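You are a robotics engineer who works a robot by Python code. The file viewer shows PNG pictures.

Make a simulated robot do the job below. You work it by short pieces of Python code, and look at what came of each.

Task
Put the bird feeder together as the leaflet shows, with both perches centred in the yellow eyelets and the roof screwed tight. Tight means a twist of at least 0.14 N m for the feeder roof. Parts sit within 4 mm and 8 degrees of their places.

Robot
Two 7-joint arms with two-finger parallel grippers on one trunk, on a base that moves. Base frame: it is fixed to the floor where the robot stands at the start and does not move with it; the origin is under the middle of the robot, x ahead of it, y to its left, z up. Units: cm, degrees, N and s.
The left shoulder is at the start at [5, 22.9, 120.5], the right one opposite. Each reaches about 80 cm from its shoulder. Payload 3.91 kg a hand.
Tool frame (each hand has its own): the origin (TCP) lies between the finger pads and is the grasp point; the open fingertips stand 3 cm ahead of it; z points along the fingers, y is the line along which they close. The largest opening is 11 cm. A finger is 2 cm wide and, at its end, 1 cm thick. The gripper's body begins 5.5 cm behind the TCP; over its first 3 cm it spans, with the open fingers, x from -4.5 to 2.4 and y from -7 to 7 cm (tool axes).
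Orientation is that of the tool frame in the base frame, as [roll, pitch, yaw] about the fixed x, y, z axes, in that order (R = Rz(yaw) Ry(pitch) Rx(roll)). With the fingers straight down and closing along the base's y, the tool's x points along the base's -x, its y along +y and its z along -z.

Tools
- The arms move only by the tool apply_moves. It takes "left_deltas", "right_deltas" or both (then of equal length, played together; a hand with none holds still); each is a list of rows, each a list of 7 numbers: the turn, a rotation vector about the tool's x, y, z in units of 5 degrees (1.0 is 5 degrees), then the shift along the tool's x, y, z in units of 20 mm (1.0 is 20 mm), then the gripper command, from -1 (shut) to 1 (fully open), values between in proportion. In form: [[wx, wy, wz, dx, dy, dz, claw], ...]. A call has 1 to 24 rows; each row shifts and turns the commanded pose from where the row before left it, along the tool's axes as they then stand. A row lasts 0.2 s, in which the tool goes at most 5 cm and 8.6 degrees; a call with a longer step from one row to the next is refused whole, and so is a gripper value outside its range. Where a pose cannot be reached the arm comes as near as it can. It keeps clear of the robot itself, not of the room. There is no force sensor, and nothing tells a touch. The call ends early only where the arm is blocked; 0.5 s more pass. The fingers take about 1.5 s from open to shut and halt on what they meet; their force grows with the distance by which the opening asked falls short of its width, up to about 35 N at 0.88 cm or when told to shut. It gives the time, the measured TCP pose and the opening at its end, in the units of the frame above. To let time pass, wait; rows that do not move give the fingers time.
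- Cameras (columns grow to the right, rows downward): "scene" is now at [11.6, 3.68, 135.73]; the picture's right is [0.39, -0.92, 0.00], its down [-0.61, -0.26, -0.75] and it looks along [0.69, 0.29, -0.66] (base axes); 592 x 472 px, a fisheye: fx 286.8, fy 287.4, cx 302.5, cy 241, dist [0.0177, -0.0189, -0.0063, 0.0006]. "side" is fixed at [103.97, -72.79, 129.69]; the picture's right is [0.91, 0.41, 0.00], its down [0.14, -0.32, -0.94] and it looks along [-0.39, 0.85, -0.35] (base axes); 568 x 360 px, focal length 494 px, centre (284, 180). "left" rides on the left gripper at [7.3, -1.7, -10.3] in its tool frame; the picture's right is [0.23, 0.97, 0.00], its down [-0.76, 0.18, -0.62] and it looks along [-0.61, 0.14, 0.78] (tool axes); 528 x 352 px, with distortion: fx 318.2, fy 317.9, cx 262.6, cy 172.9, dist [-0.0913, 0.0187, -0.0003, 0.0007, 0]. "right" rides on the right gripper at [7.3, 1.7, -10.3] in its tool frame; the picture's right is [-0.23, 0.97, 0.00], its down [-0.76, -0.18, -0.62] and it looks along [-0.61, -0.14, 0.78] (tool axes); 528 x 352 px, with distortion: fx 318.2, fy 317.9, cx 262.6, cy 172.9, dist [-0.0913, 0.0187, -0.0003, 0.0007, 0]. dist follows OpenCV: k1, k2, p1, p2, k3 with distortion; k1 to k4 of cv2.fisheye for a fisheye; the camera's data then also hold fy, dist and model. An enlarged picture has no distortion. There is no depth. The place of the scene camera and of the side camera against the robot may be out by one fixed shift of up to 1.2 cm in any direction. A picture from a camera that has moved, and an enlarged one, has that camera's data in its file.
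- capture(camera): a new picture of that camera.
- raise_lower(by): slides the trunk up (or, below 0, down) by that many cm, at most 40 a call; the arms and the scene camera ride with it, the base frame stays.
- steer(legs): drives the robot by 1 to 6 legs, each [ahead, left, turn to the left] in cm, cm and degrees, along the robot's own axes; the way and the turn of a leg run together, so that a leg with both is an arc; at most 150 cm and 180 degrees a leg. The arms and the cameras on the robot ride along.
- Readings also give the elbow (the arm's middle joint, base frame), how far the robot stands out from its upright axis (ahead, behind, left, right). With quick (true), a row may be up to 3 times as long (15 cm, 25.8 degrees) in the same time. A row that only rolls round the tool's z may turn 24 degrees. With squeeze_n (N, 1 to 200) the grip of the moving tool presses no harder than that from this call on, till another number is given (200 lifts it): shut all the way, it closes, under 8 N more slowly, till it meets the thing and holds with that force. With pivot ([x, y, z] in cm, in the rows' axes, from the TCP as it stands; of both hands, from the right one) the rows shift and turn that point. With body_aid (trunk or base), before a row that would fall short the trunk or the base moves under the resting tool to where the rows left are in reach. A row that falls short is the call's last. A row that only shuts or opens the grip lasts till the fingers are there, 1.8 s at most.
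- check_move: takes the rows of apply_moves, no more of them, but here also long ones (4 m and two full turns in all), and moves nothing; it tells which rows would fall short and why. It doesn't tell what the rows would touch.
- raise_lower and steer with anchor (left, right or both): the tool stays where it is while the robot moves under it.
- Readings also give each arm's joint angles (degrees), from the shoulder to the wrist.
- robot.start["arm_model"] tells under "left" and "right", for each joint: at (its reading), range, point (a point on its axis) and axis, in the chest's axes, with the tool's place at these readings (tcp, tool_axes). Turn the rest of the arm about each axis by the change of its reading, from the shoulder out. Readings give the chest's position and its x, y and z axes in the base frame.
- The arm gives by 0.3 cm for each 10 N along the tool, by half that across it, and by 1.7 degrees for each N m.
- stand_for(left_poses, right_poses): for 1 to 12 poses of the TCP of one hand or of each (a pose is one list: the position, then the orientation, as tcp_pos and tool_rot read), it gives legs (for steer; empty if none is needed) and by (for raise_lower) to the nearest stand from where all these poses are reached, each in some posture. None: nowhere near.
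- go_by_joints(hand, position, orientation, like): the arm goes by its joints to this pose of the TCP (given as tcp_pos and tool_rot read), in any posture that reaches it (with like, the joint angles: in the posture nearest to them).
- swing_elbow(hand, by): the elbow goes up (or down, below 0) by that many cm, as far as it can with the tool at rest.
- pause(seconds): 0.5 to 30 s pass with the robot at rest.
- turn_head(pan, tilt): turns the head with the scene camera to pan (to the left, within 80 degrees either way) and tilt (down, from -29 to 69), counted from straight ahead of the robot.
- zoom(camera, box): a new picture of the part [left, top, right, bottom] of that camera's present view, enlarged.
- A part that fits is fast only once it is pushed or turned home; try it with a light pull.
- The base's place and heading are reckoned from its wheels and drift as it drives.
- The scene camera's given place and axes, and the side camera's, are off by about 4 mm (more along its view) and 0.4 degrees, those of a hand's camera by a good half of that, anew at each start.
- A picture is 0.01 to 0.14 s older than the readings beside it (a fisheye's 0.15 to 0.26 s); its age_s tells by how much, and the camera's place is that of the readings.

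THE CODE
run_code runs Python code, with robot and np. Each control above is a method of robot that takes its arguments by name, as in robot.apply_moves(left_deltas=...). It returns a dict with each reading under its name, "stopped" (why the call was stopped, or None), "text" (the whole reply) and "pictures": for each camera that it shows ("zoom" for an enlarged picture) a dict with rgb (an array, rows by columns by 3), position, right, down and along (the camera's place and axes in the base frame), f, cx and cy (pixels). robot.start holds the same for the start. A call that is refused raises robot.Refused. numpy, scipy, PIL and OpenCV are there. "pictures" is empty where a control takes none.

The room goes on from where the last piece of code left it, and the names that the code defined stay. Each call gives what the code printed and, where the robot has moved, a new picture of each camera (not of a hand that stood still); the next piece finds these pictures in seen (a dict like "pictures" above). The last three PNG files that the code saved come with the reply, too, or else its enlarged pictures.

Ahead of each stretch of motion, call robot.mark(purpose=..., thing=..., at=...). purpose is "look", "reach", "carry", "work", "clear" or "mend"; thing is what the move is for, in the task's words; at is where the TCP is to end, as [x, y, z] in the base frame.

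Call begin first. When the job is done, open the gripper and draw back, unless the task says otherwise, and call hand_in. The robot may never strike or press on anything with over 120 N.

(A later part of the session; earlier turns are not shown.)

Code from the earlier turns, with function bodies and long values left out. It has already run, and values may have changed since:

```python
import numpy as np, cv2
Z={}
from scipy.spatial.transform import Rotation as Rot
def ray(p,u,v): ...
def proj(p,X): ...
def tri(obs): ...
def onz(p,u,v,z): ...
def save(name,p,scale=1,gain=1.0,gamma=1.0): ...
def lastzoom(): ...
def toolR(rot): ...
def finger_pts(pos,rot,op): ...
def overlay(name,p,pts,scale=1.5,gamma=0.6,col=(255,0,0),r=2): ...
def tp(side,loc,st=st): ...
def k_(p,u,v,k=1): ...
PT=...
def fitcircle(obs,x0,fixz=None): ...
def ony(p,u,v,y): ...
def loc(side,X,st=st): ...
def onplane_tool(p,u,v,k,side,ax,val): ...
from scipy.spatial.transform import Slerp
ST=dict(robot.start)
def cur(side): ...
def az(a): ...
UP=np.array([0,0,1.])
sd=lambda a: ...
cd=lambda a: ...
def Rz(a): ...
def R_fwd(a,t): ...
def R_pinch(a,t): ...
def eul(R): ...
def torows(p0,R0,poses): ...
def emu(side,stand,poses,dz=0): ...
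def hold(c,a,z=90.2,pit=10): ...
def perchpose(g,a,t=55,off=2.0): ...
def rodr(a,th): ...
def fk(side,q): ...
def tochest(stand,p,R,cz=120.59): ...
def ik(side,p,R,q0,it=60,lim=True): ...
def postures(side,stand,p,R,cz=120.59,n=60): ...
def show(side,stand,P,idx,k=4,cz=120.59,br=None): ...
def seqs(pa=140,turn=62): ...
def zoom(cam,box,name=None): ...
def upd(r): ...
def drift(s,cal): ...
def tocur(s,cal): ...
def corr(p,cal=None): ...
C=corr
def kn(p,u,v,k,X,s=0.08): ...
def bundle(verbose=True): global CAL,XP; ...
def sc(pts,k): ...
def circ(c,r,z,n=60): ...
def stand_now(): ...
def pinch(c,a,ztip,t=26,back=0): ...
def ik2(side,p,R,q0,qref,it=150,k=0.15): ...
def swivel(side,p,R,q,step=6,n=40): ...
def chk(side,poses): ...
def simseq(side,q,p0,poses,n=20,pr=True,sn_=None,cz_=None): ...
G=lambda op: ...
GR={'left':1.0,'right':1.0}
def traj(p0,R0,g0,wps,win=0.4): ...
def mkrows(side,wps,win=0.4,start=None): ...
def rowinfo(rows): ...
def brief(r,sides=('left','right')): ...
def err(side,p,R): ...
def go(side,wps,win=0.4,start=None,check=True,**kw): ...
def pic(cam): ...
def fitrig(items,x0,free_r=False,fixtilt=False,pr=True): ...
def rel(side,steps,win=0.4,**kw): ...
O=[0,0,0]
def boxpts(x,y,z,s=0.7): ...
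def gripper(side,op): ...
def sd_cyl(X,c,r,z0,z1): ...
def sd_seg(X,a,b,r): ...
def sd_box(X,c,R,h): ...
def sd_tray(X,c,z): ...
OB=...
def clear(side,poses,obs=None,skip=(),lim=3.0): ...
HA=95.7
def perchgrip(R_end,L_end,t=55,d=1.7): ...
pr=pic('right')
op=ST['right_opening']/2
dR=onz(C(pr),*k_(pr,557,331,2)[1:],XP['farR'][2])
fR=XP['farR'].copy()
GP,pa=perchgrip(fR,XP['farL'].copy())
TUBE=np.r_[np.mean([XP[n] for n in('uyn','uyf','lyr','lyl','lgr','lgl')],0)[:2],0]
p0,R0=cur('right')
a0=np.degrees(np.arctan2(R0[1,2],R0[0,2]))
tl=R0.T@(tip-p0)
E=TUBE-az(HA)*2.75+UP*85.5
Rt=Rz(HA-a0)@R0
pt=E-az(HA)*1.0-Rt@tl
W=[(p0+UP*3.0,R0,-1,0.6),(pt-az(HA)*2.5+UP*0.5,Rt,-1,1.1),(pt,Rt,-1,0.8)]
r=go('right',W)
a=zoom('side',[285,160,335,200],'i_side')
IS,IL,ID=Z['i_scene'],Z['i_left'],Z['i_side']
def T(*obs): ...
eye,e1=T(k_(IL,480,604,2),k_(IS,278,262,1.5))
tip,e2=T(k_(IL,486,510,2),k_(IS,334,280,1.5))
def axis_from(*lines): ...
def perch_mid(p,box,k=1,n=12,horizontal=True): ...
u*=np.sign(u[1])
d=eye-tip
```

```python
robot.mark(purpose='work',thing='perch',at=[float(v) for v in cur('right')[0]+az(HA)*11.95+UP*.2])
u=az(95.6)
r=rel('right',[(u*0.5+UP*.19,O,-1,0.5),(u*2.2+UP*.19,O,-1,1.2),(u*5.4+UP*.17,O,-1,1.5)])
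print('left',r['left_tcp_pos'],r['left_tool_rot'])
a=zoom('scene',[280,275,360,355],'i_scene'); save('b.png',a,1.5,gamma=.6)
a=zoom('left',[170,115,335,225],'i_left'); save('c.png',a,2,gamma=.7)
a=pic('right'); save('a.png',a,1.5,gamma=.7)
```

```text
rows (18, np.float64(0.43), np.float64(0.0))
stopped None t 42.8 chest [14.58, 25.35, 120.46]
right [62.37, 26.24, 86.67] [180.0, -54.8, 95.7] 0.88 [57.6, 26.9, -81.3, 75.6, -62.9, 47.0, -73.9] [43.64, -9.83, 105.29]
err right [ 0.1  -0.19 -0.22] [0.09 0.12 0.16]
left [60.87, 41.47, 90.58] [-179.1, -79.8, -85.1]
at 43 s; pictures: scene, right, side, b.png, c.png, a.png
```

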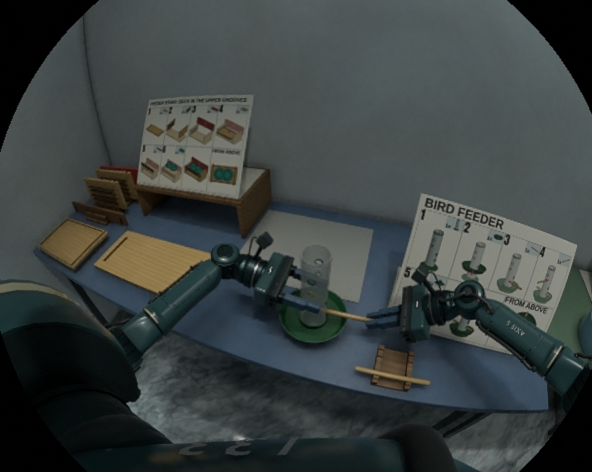

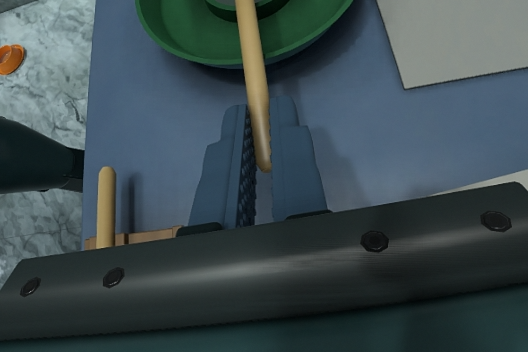

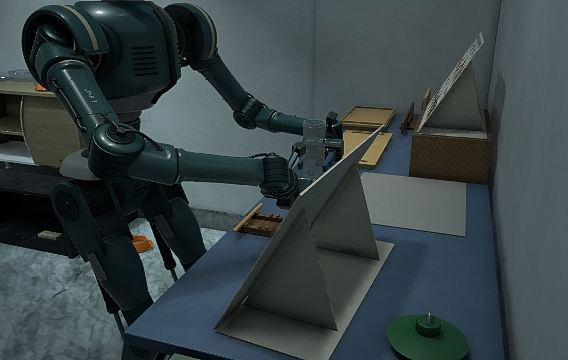

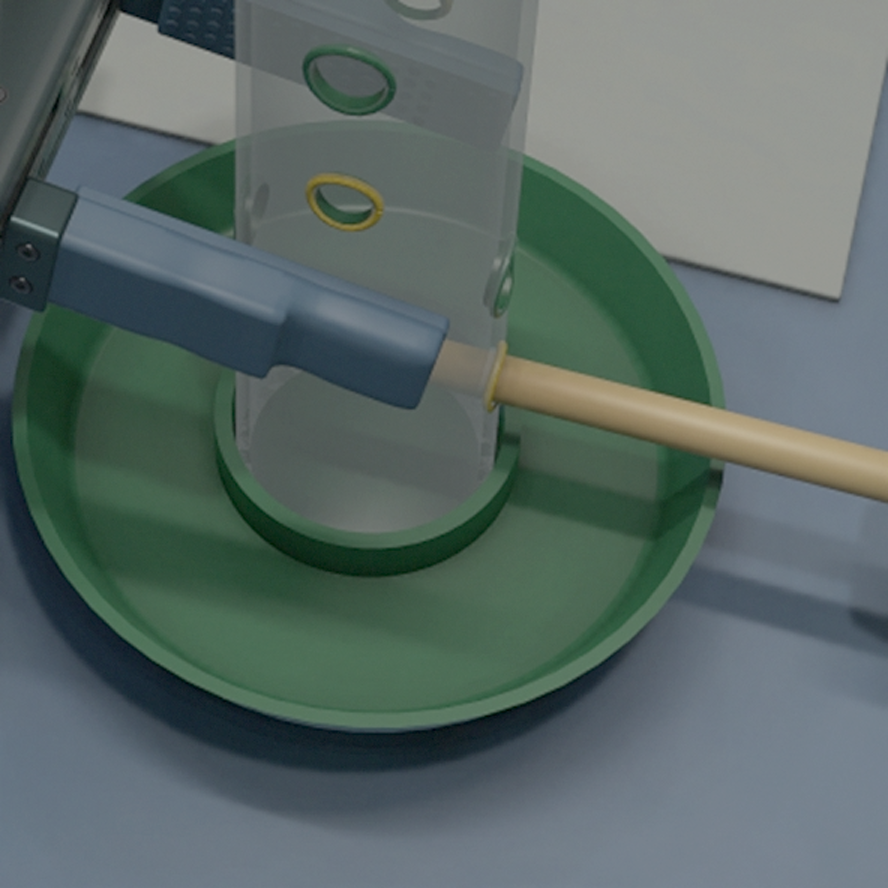

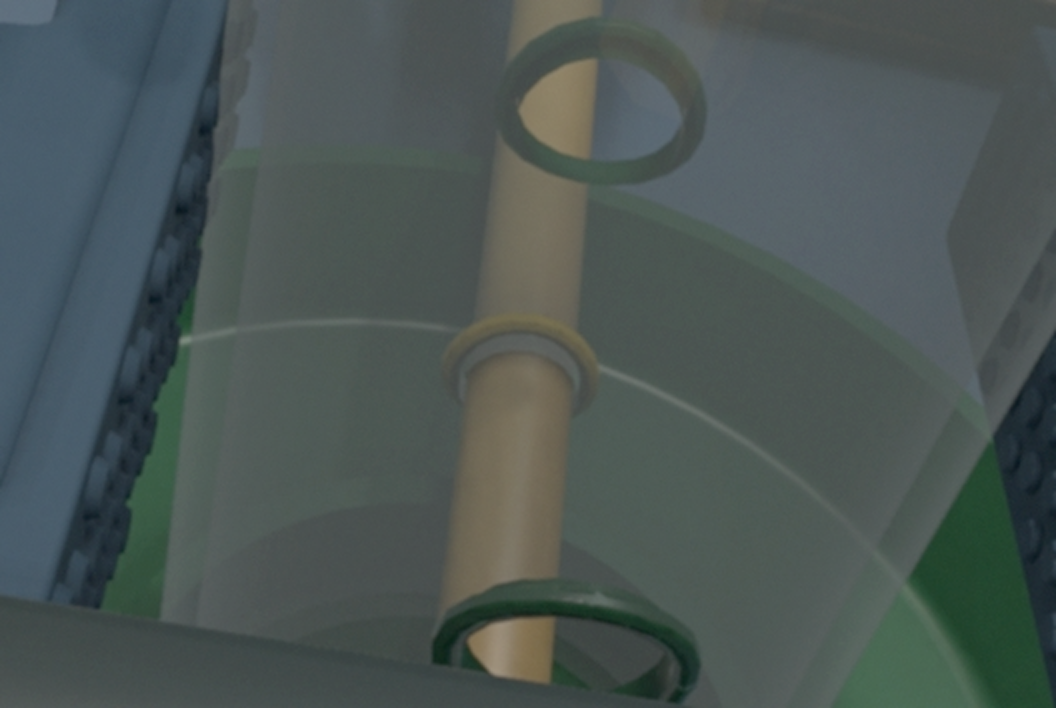

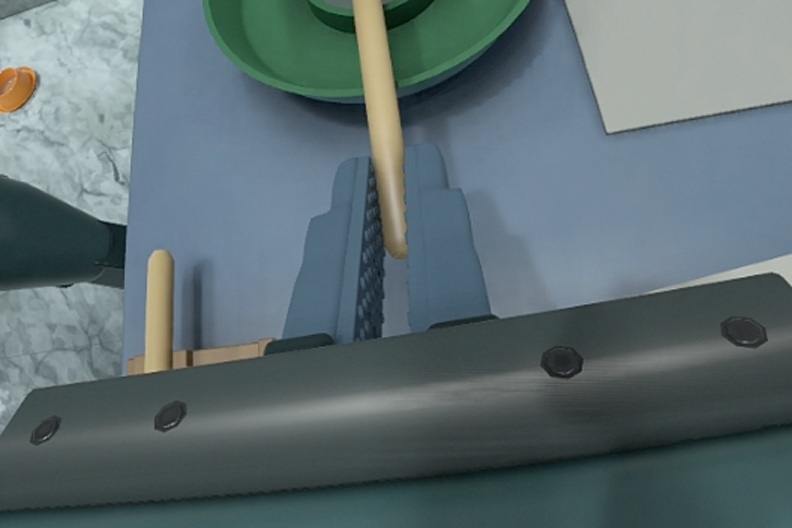

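```python
IS,IL=Z['i_scene'],Z['i_left']
a=zoom('scene',[320,290,400,345],'i_scene2'); save('a.png',a,1.5,gamma=.6)
ms=perch_mid(IS,(520,330,885,520),1.5,8); print(ms*1.5)
ml=perch_mid(IL,(420,200,620,560),2,10,False); print(ml*2)
u,N,Dd=axis_from((IS,tuple(ms[0,:2]*1.5+.25),tuple(ms[-1,:2]*1.5+.25),1.5),(IL,(505,560),(556,5),2)); u*=np.sign(u[1]); print('az',np.degrees(np.arctan2(u[1],u[0])),'el',np.degrees(np.arcsin(u[2])))
for y in(37.86,43.29): print(np.linalg.solve(np.vstack([N,[0,1,0]]),np.r_[Dd,y]).round(2))
print(T(k_(IL,521,372,2),k_(IS,496,376,1.5)),XP['lyr'],XP['lyl'])
print(pic('right')['position'], ST['right_tcp_pos'])
```

```text
[[519.   381.    48.  ]
 [570.   394.5   48.  ]
 [622.5  407.25  46.5 ]
 [675.   421.5   48.  ]
 [726.   434.25  49.5 ]
 [778.5  447.75  49.5 ]
 [831.   461.25  49.5 ]
 [883.5  474.75  49.5 ]]
[[538. 200.  92.]
 [535. 238.  94.]
 [531. 278.  98.]
 [527. 318.  94.]
 [520. 358. 152.]
 [518. 398. 104.]
 [514. 438. 104.]
 [510. 478. 108.]
 [505. 518. 110.]
 [502. 558. 112.]]
az 95.760200462915 el 0.45271010414081647
[61.23 37.86 85.45]
[60.68 43.29 85.49]
(array([61.23, 37.89, 85.45]), [0.02, 0.02]) [61.21156629 37.86874342 85.51184714] [60.69196555 43.28474651 85.45490026]
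[64.32 22.41 98.81] [62.37, 26.24, 86.67]
at 43 s; pictures: a.png
```

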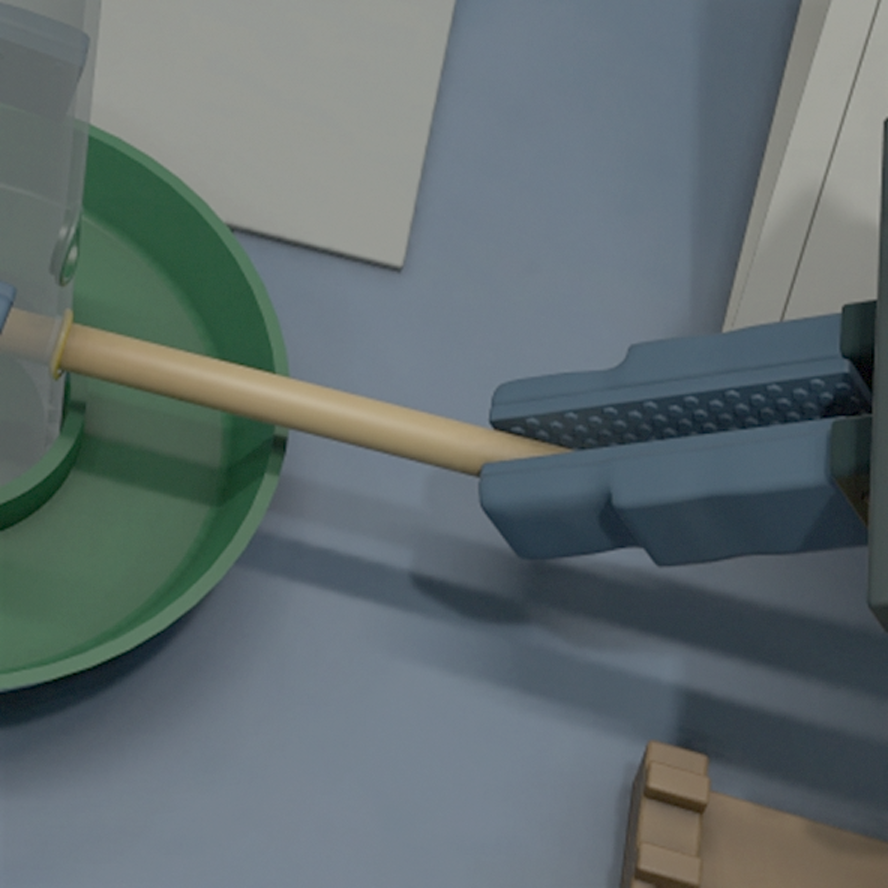

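```python
u=az(95.7)
r=rel('right',[(u*2.4+UP*.05,O,-1,1.5),(u*6.6+UP*.08,O,-1,1.8)])
print('left',r['left_tcp_pos'],r['left_tool_rot'])
a=zoom('scene',[270,270,380,360],'i_scene'); save('b.png',a,1.5,gamma=.6)
a=zoom('right',[130,0,400,180],'i_right'); save('a.png',a,2,gamma=.7)
a=zoom('left',[170,115,335,225],'i_left'); save('c.png',a,2,gamma=.7)
```

```text
rows (19, np.float64(0.45), np.float64(0.0))
stopped None t 47.0 chest [14.58, 25.35, 120.46]
right [61.79, 32.76, 86.83] [180.0, -54.7, 95.7] 0.88 [58.9, 18.3, -83.8, 72.5, -66.5, 42.9, -67.9] [45.44, -5.38, 105.0]
err right [ 0.08 -0.05  0.08] [-0.1  -0.01 -0.  ]
left [60.87, 41.47, 90.58] [-179.1, -79.8, -85.1]
at 47 s; pictures: scene, right, side, b.png, a.png, c.png
```

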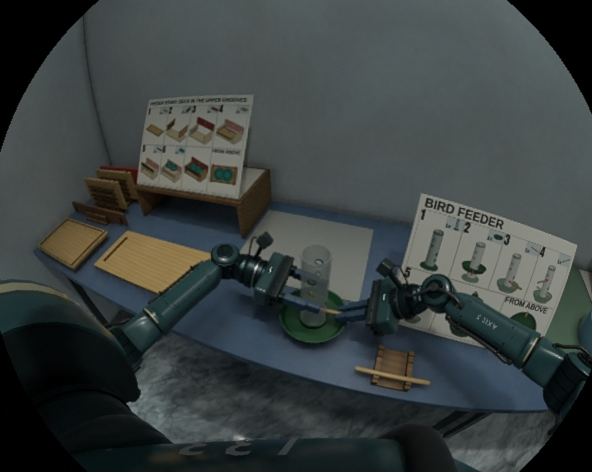

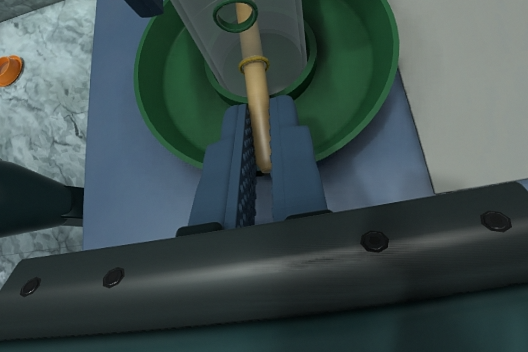

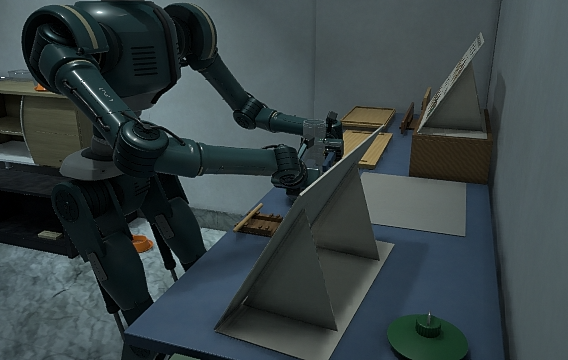

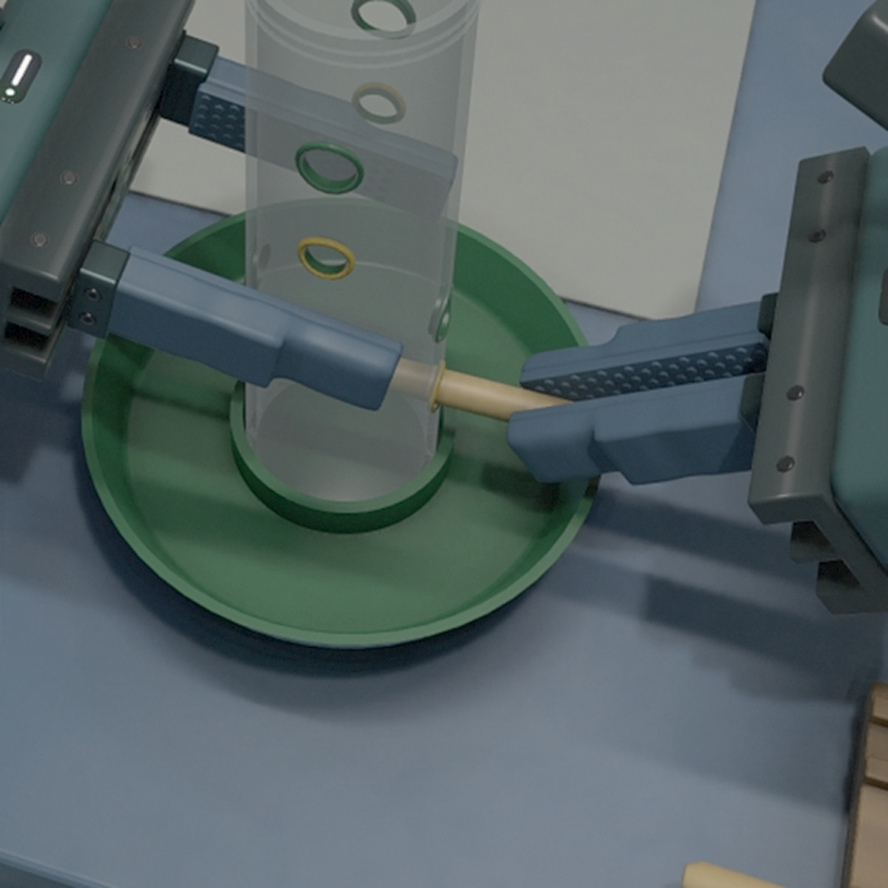

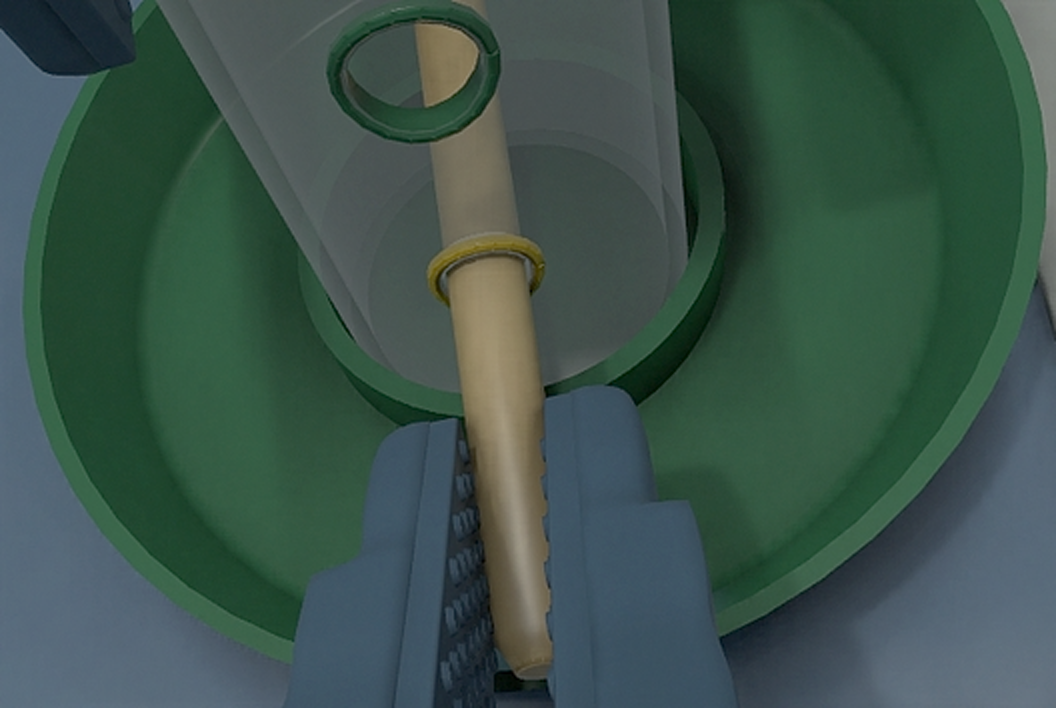

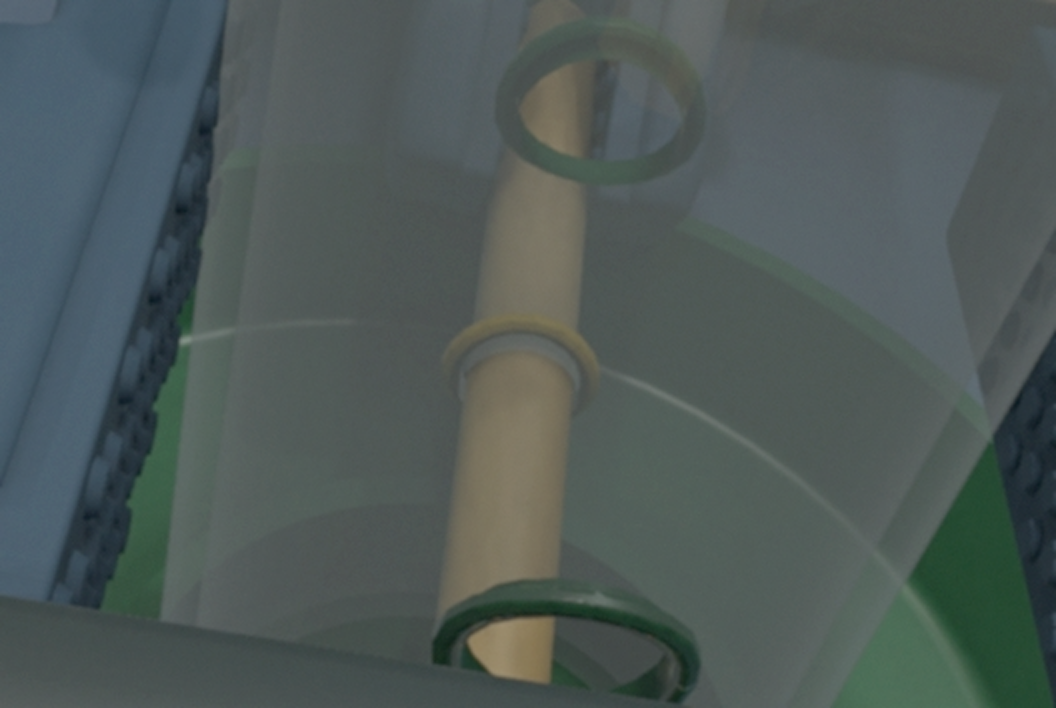

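```python
IR=Z['i_right']
a_=onz(C(IR),*k_(IR,534,671,2)[1:],85.47); b_=onz(C(IR),*k_(IR,487,273,2)[1:],85.47)
print(a_,b_,np.linalg.norm(a_-b_),'from axis',(TUBE-a_)@az(95.7), 'eyelet from axis',(TUBE-b_)@az(95.7))
p0,R0=cur('right'); tipw=p0+R0@tl; print('tip by kinematics',tipw,(tipw-TUBE)@az(95.7))
a=zoom('side',[285,155,345,200],'i_side'); overlay('a.png',C(a),[TUBE+az(95.7)*8+UP*85.47,XP['lyl'],XP['lyr']],2,.6)
```

```text
[61.5  32.75 85.47] [61.09 37.93 85.47] 5.196200535006323 from axis 7.830481477265175 eyelet from axis 2.635372527471131
tip by kinematics [60.21584623 48.53098697 85.447461  ] 8.000019333500074
at 47 s; pictures: a.png
```

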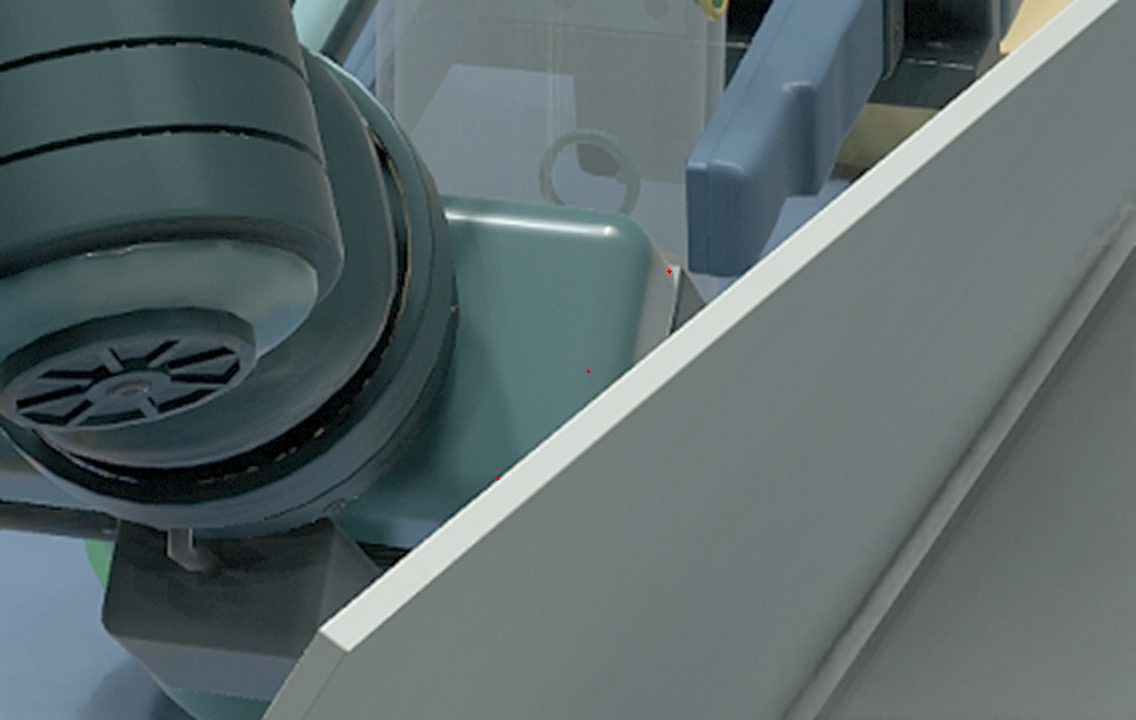

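```python
p0,R0=cur('right')
robot.mark(purpose='clear',thing='perch',at=[float(v) for v in p0-az(95.7)*4+UP*2])
r=upd(robot.apply_moves(right_deltas=[[0,0,0,0,0,0,G(2.6)]])); GR['right']=G(2.6); brief(r,['right'])
nR=XP['nearR']+[-.05,0.03,0]
GP2,pa2=perchgrip(nR.copy(),XP['nearL'].copy()); print(GP2[0],pa2)
robot.mark(purpose='reach',thing='perch',at=[float(v) for v in GP2[0]])
W=[(p0-az(95.7)*4+UP*2,R0,G(2.6),0.7),(GP2[0]+UP*4.2+az(pa2)*1.0,GP2[1],G(2.6),1.5),(*GP2,G(2.6),1.0)]
OB['perch2']=lambda X:sd_seg(X,XP['nearR'],XP['nearL'],.5)
OB['perch1']=lambda X:sd_seg(X,TUBE-az(95.7)*7.5+UP*85.47,TUBE+az(95.7)*7.5+UP*85.47,.5)
clear('right',traj(p0,R0,G(2.6),W),lim=3)
r=go('right',W)
a=zoom('scene',[270,270,380,360],'i_scene'); save('b.png',a,1.5,gamma=.6)
```

```text
stopped None t 47.8 chest [14.58, 25.35, 120.46]
right [61.79, 32.77, 86.82] [180.0, -54.7, 95.7] 2.62 [58.9, 18.3, -83.8, 72.5, -66.5, 42.9, -67.9] [45.44, -5.38, 105.0]
[53.18715983 12.28442611 83.4449163 ] 94.30019549683797
{('finger', 'table'): (1.05, 17), ('finger', 'tube'): (2.39, 0), ('finger', 'tray'): (1.15, 0), ('finger', 'rack'): (0.73, 17), ('finger', 'perch2'): (0.75, 17), ('finger', 'perch1'): (0.74, 0)}
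rows (18, np.float64(2.4), np.float64(0.19))
stopped None t 51.8 chest [14.58, 25.34, 120.51]
right [53.12, 12.41, 83.45] [179.8, -55.2, 94.5] 2.62 [44.7, 53.4, -78.4, 95.7, -57.8, 44.6, -86.9] [33.43, -21.41, 106.68]
err right [-0.07  0.13  0.01] [ 0.21 -0.1   0.04]
at 52 s; pictures: scene, right, side, b.png
```

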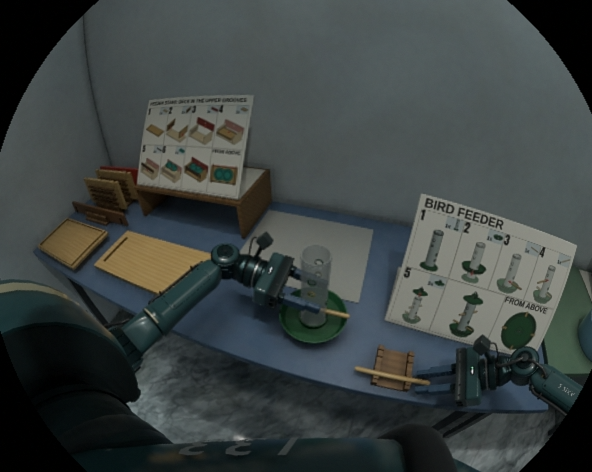

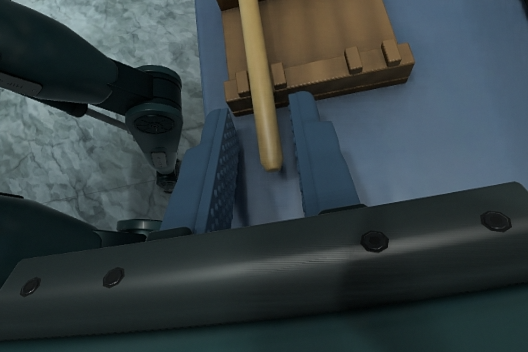

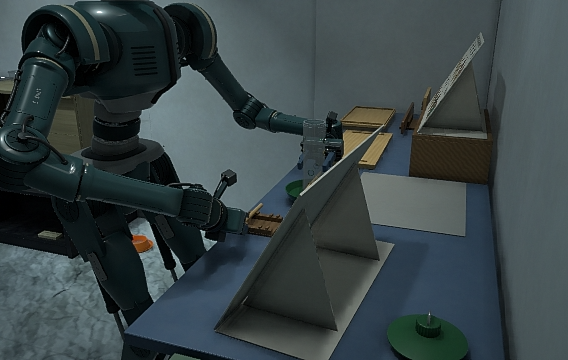

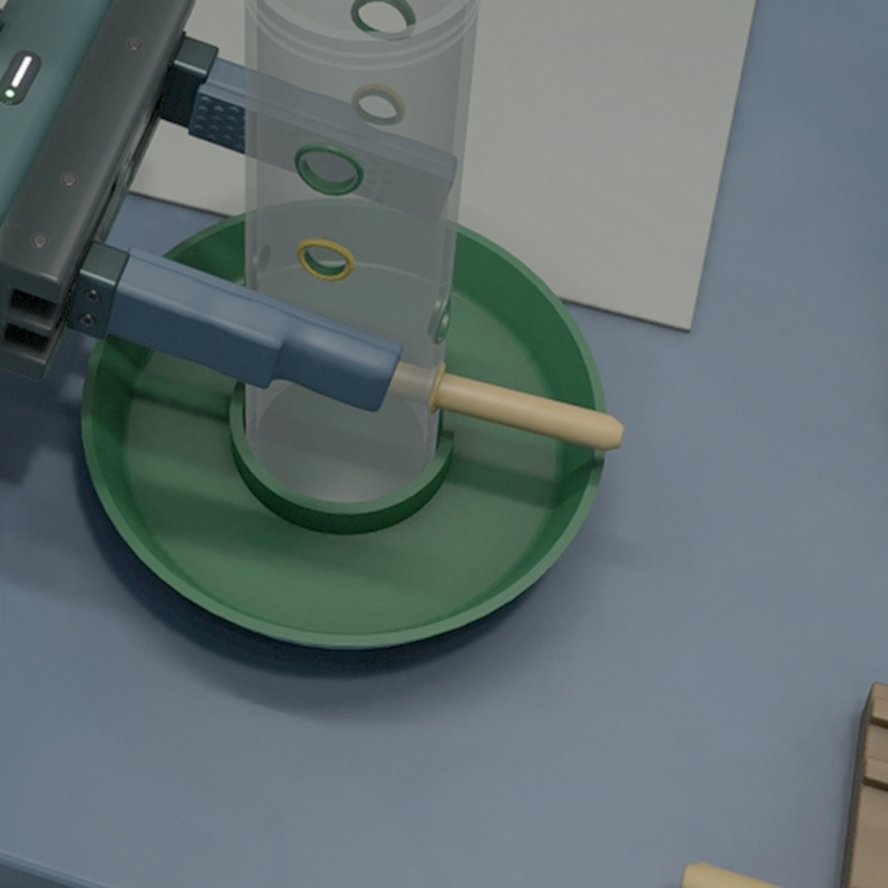

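```python
r=upd(robot.apply_moves(right_deltas=[[0,0,0,0,0,0,-1]],squeeze_n=25)); GR['right']=-1; brief(r,['right'])
pg,Rg=cur('right'); tl2=Rg.T@(XP['nearL']-pg); print(tl2); tl2[1]=0
def turned(p,R,c,a,dz=0): 
    c=np.array([c[0],c[1],0]); return Rz(a)@(p-c)+c+UP*dz,Rz(a)@R
TURN=66
pL,RL_=cur('left')
WL=[(*turned(pL,RL_,TUBE,0,.6),-1,.3)]+[(*turned(pL,RL_,TUBE,a,.6),-1,.42) for a in np.linspace(0,TURN,7)[1:]]+[(*turned(pL,RL_,TUBE,TURN,0),-1,.5)]
rows=mkrows('left',WL); print(rowinfo(rows),robot.check_move(left_deltas=rows)['text'])
simseq('left',ST['left_joint angles'],(pL,RL_),[w[:2] for w in WL],n=6)
A2=5.9+TURN; a0=np.degrees(np.arctan2(Rg[1,2],Rg[0,2])); Rt=Rz(A2-a0)@Rg
pt=TUBE-az(A2)*3.8+UP*93.48-Rt@tl2
print(pt,chk('right',[(pg+UP*4,Rg),(pt,Rt),(pt+az(A2)*11.8,Rt)]))
simseq('right',ST['right_joint angles'],(pg,Rg),[(pg+UP*4,Rg),(pt,Rt),(pt+az(A2)*11.8,Rt)])
from scipy.spatial import cKDTree
def cloud(side,p,R,op): return np.vstack([Q@R.T+p for Q in gripper(side,op).values()])
kd=cKDTree(cloud('left',*WL[-1][:2],5.47))
clear('right',[(pt,Rt,G(.9)),(pt+az(A2)*11.8,Rt,G(2.6))],obs={**OB,'left':lambda X:kd.query(X)[0]},lim=5)
```

```text
stopped None t 52.8 chest [14.58, 25.35, 120.51]
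right [53.13, 12.4, 83.44] [179.9, -55.0, 94.3] 0.87 [44.7, 53.5, -78.4, 95.7, -57.9, 44.6, -86.9] [33.43, -21.41, 106.68]
[ 8.05439583  0.024639   13.54493194]
(19, np.float64(0.26), np.float64(5.13)) every row is in reach
    [ 17.  33. -19.  82. 116. -73.  93.] 0.0 [29. 65. 96.]
    [ 10.  34. -16.  91. 113. -60.  98.] 0.0 [26. 65. 95.]
    [  2.  35. -14. 100. 108. -47. 103.] 0.0 [23. 65. 95.]
    [ -3.  35. -14. 107.  99. -33. 112.] 0.0 [20. 66. 95.]
    [ -7.  34. -16. 112.  77. -20. 132.] 0.0 [18. 65. 94.]
    [-13.  18.  -9. 116.  50. -24. 146.] 0.0 [15. 58. 91.]
    [-17.   2.  -4. 119.  32. -26. 148.] 0.0 [13. 49. 90.]
    [-17.   2.  -4. 118.  33. -25. 148.] 0.0 [13. 49. 90.]
[54.89829836 22.01214561 94.65126715] every row is in reach
    [ 48.  57. -78. 102. -59.  45. -81.] 0.0 [ 34. -22. 109.]
    [  61.   50.  -86.  119. -113.   28.   -4.] 0.0 [ 38. -20. 110.]
    [  61.   28.  -84.  104. -122.   34.    7.] 0.0 [ 45. -10. 107.]
{('finger', 'tube'): (1.98, 1), ('finger', 'left'): (1.4, 1)}
at 53 s; pictures: scene, right, side
```

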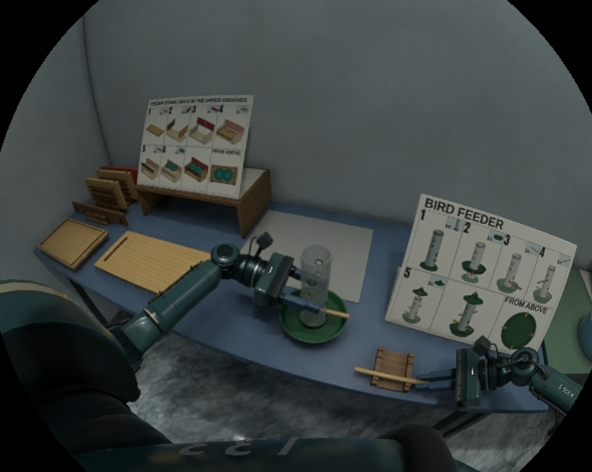

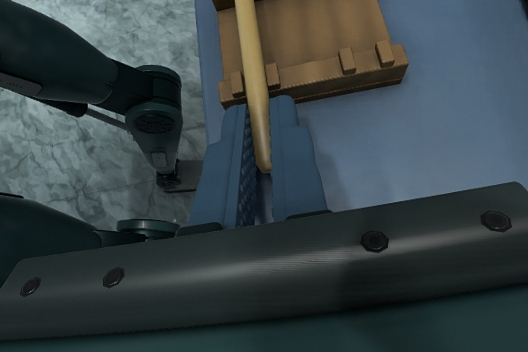

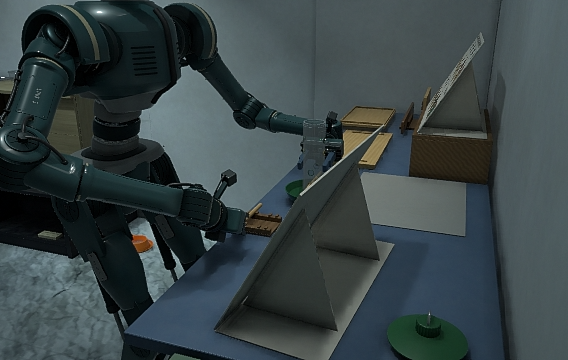

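```python
TURN=60
WL=[(*turned(pL,RL_,TUBE,0,.6),-1,.3)]+[(*turned(pL,RL_,TUBE,a,.6),-1,.42) for a in np.linspace(0,TURN,7)[1:]]+[(*turned(pL,RL_,TUBE,TURN,0),-1,.5)]
robot.mark(purpose='work',thing='tube',at=[float(v) for v in WL[-1][0]])
r=go('left',WL)
a=zoom('scene',[255,240,375,365],'q_scene'); save('b.png',a,1.5,gamma=.6)
a=zoom('left',[100,20,430,240],'q_left'); save('c.png',a,2,gamma=.7)
a=zoom('side',[275,115,355,200],'q_side'); save('a.png',a,2,gamma=.6)
```

```text
rows (19, np.float64(0.26), np.float64(4.66))
stopped None t 56.9 chest [14.57, 25.34, 120.51]
left [60.22, 40.95, 90.56] [-179.3, -79.9, -24.9] 5.47 [-14.7, 11.7, -6.7, 116.4, 41.9, -23.8, 147.6] [13.94, 54.21, 90.73]
err left [ 0.09  0.   -0.02] [-0.07 -0.08  0.  ]
at 57 s; pictures: scene, left, side, b.png, c.png, a.png
```

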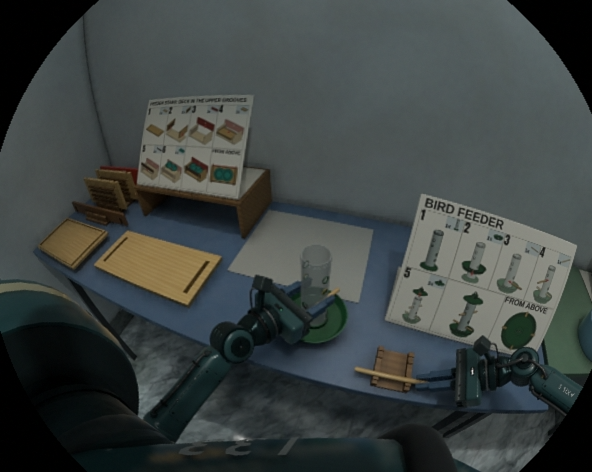

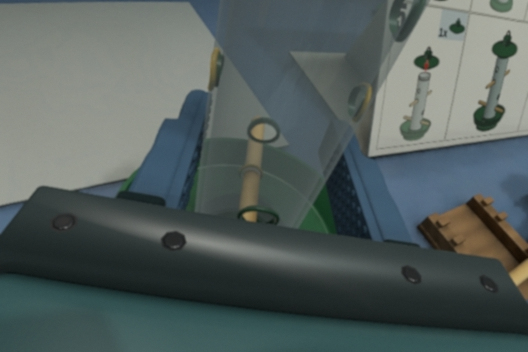

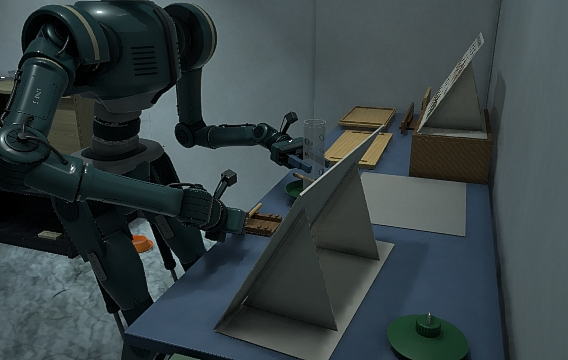

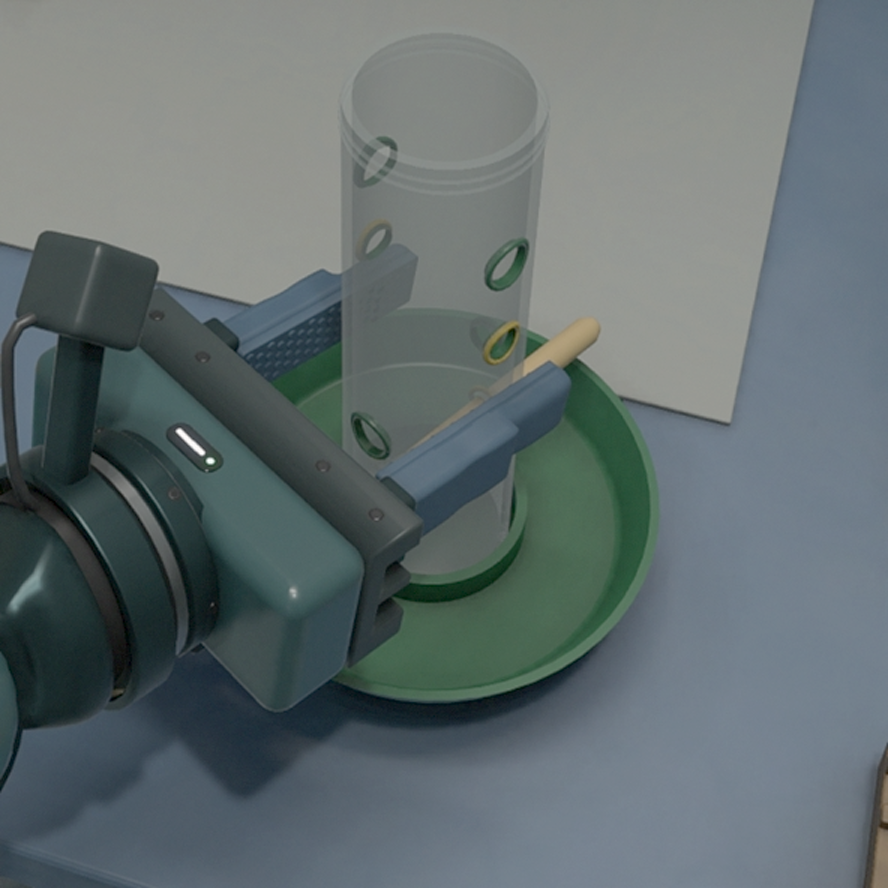

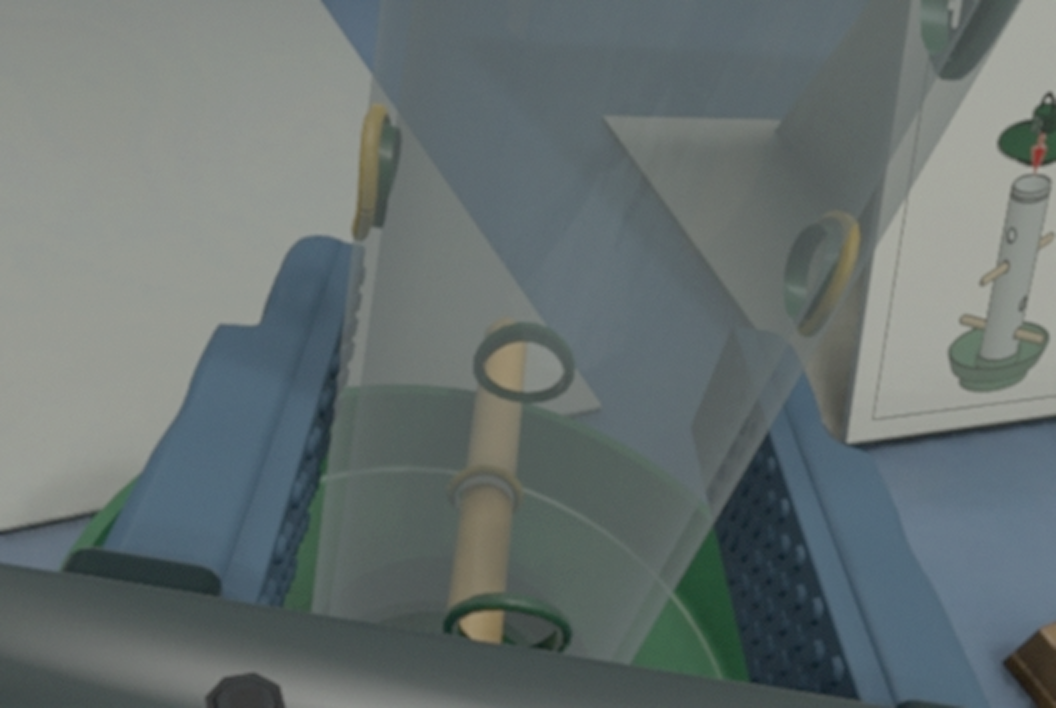

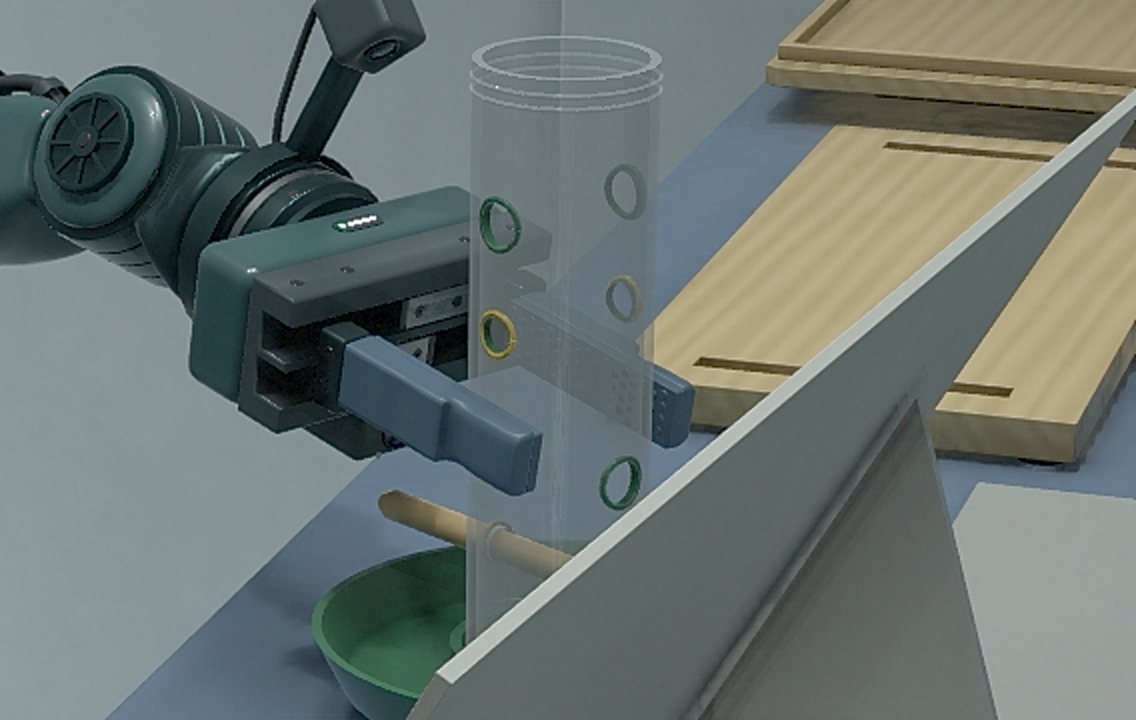

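```python
QS,QL,QD=Z['q_scene'],Z['q_left'],Z['q_side']
e0,r0=T(k_(QS,502,342,1.5),k_(QL,830,274,2),k_(QD,498,334,2)); e1,r1=T(k_(QS,374,240,1.5),k_(QL,369,173,2),k_(QD,624,298,2))
print(e0,r0,e1,r1); d=e1-e0; A2=np.degrees(np.arctan2(d[1],d[0])); print(A2,np.linalg.norm(d),(e0+e1)/2)
TUBE=np.r_[((e0+e1)/2)[:2],0]; ZU=(e0[2]+e1[2])/2
A2=(A2+65.9)/2
print('lower perch ends',(onz(C(QS),*k_(QS,595,326,1.5)[1:],85.45)-TUBE)@az(155.7), (onz(C(QD),*k_(QD,383,504,2)[1:],85.45)-TUBE)@az(155.7))
pg,Rg=cur('right'); a0=np.degrees(np.arctan2(Rg[1,2],Rg[0,2])); Rt=Rz(A2-a0)@Rg
pt=TUBE-az(A2)*3.8+UP*(ZU+.05)-Rt@tl2
sl=Slerp([0,1],Rot.from_matrix([Rg,Rt]))
W=[(pg+UP*3.0,Rg,-1,0.6),(pt-az(A2)*4.5+UP*0.2,sl(.9).as_matrix(),-1,1.5),(pt,Rt,-1,1.1)]
kd=cKDTree(cloud('left',*cur('left'),5.47)); OB['left']=lambda X:kd.query(X)[0]
OB['perch1']=lambda X:sd_seg(X,TUBE-az(155.7)*7.5+UP*85.47,TUBE+az(155.7)*7.5+UP*85.47,.5); OB.pop('perch2')
tr=traj(pg,Rg,-1,W); clear('right',tr,lim=3)
print('perch clearance',min(min(OB[k](np.array([p+R@tl2-(R@Rg.T@az(a0))*s for s in np.linspace(0,12,13)])).min()-.5 for k in('left','tube','tray','perch1')) for p,R,g in tr))
robot.mark(purpose='carry',thing='perch',at=[float(v) for v in pt+az(A2)*11.8])
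r=go('right',W)
a=zoom('scene',[290,260,370,340],'i_scene'); save('b.png',a,1.5,gamma=.6)
a=zoom('left',[300,50,480,170],'i_left'); save('c.png',a,2,gamma=.7)
a=zoom('side',[275,135,335,175],'i_side'); save('a.png',a,2,gamma=.6)
```

```text
[59.92 38.1  93.47] [0.04, 0.04, 0.02] [62.1  43.04 93.48] [0.05, 0.06, 0.02]
66.18834574902725 5.399638876813891 [61.01  40.57  93.475]
lower perch ends -7.846001383061755 7.708157576709746
{('finger', 'table'): (1.3, 0), ('finger', 'rack'): (0.74, 0)}
perch clearance 0.4999999999999982
rows (18, np.float64(1.42), np.float64(3.39))
stopped None t 60.7 chest [14.62, 25.21, 120.37]
right [53.21, 22.71, 94.92] [-179.6, -55.0, 65.5] 0.87 [54.2, 49.3, -81.3, 125.0, -131.7, 33.5, 15.2] [37.32, -19.66, 107.95]
err right [ 0.11 -0.02  0.22] [ 0.12  0.26 -0.26]
at 61 s; pictures: scene, right, side, b.png, c.png, a.png
```

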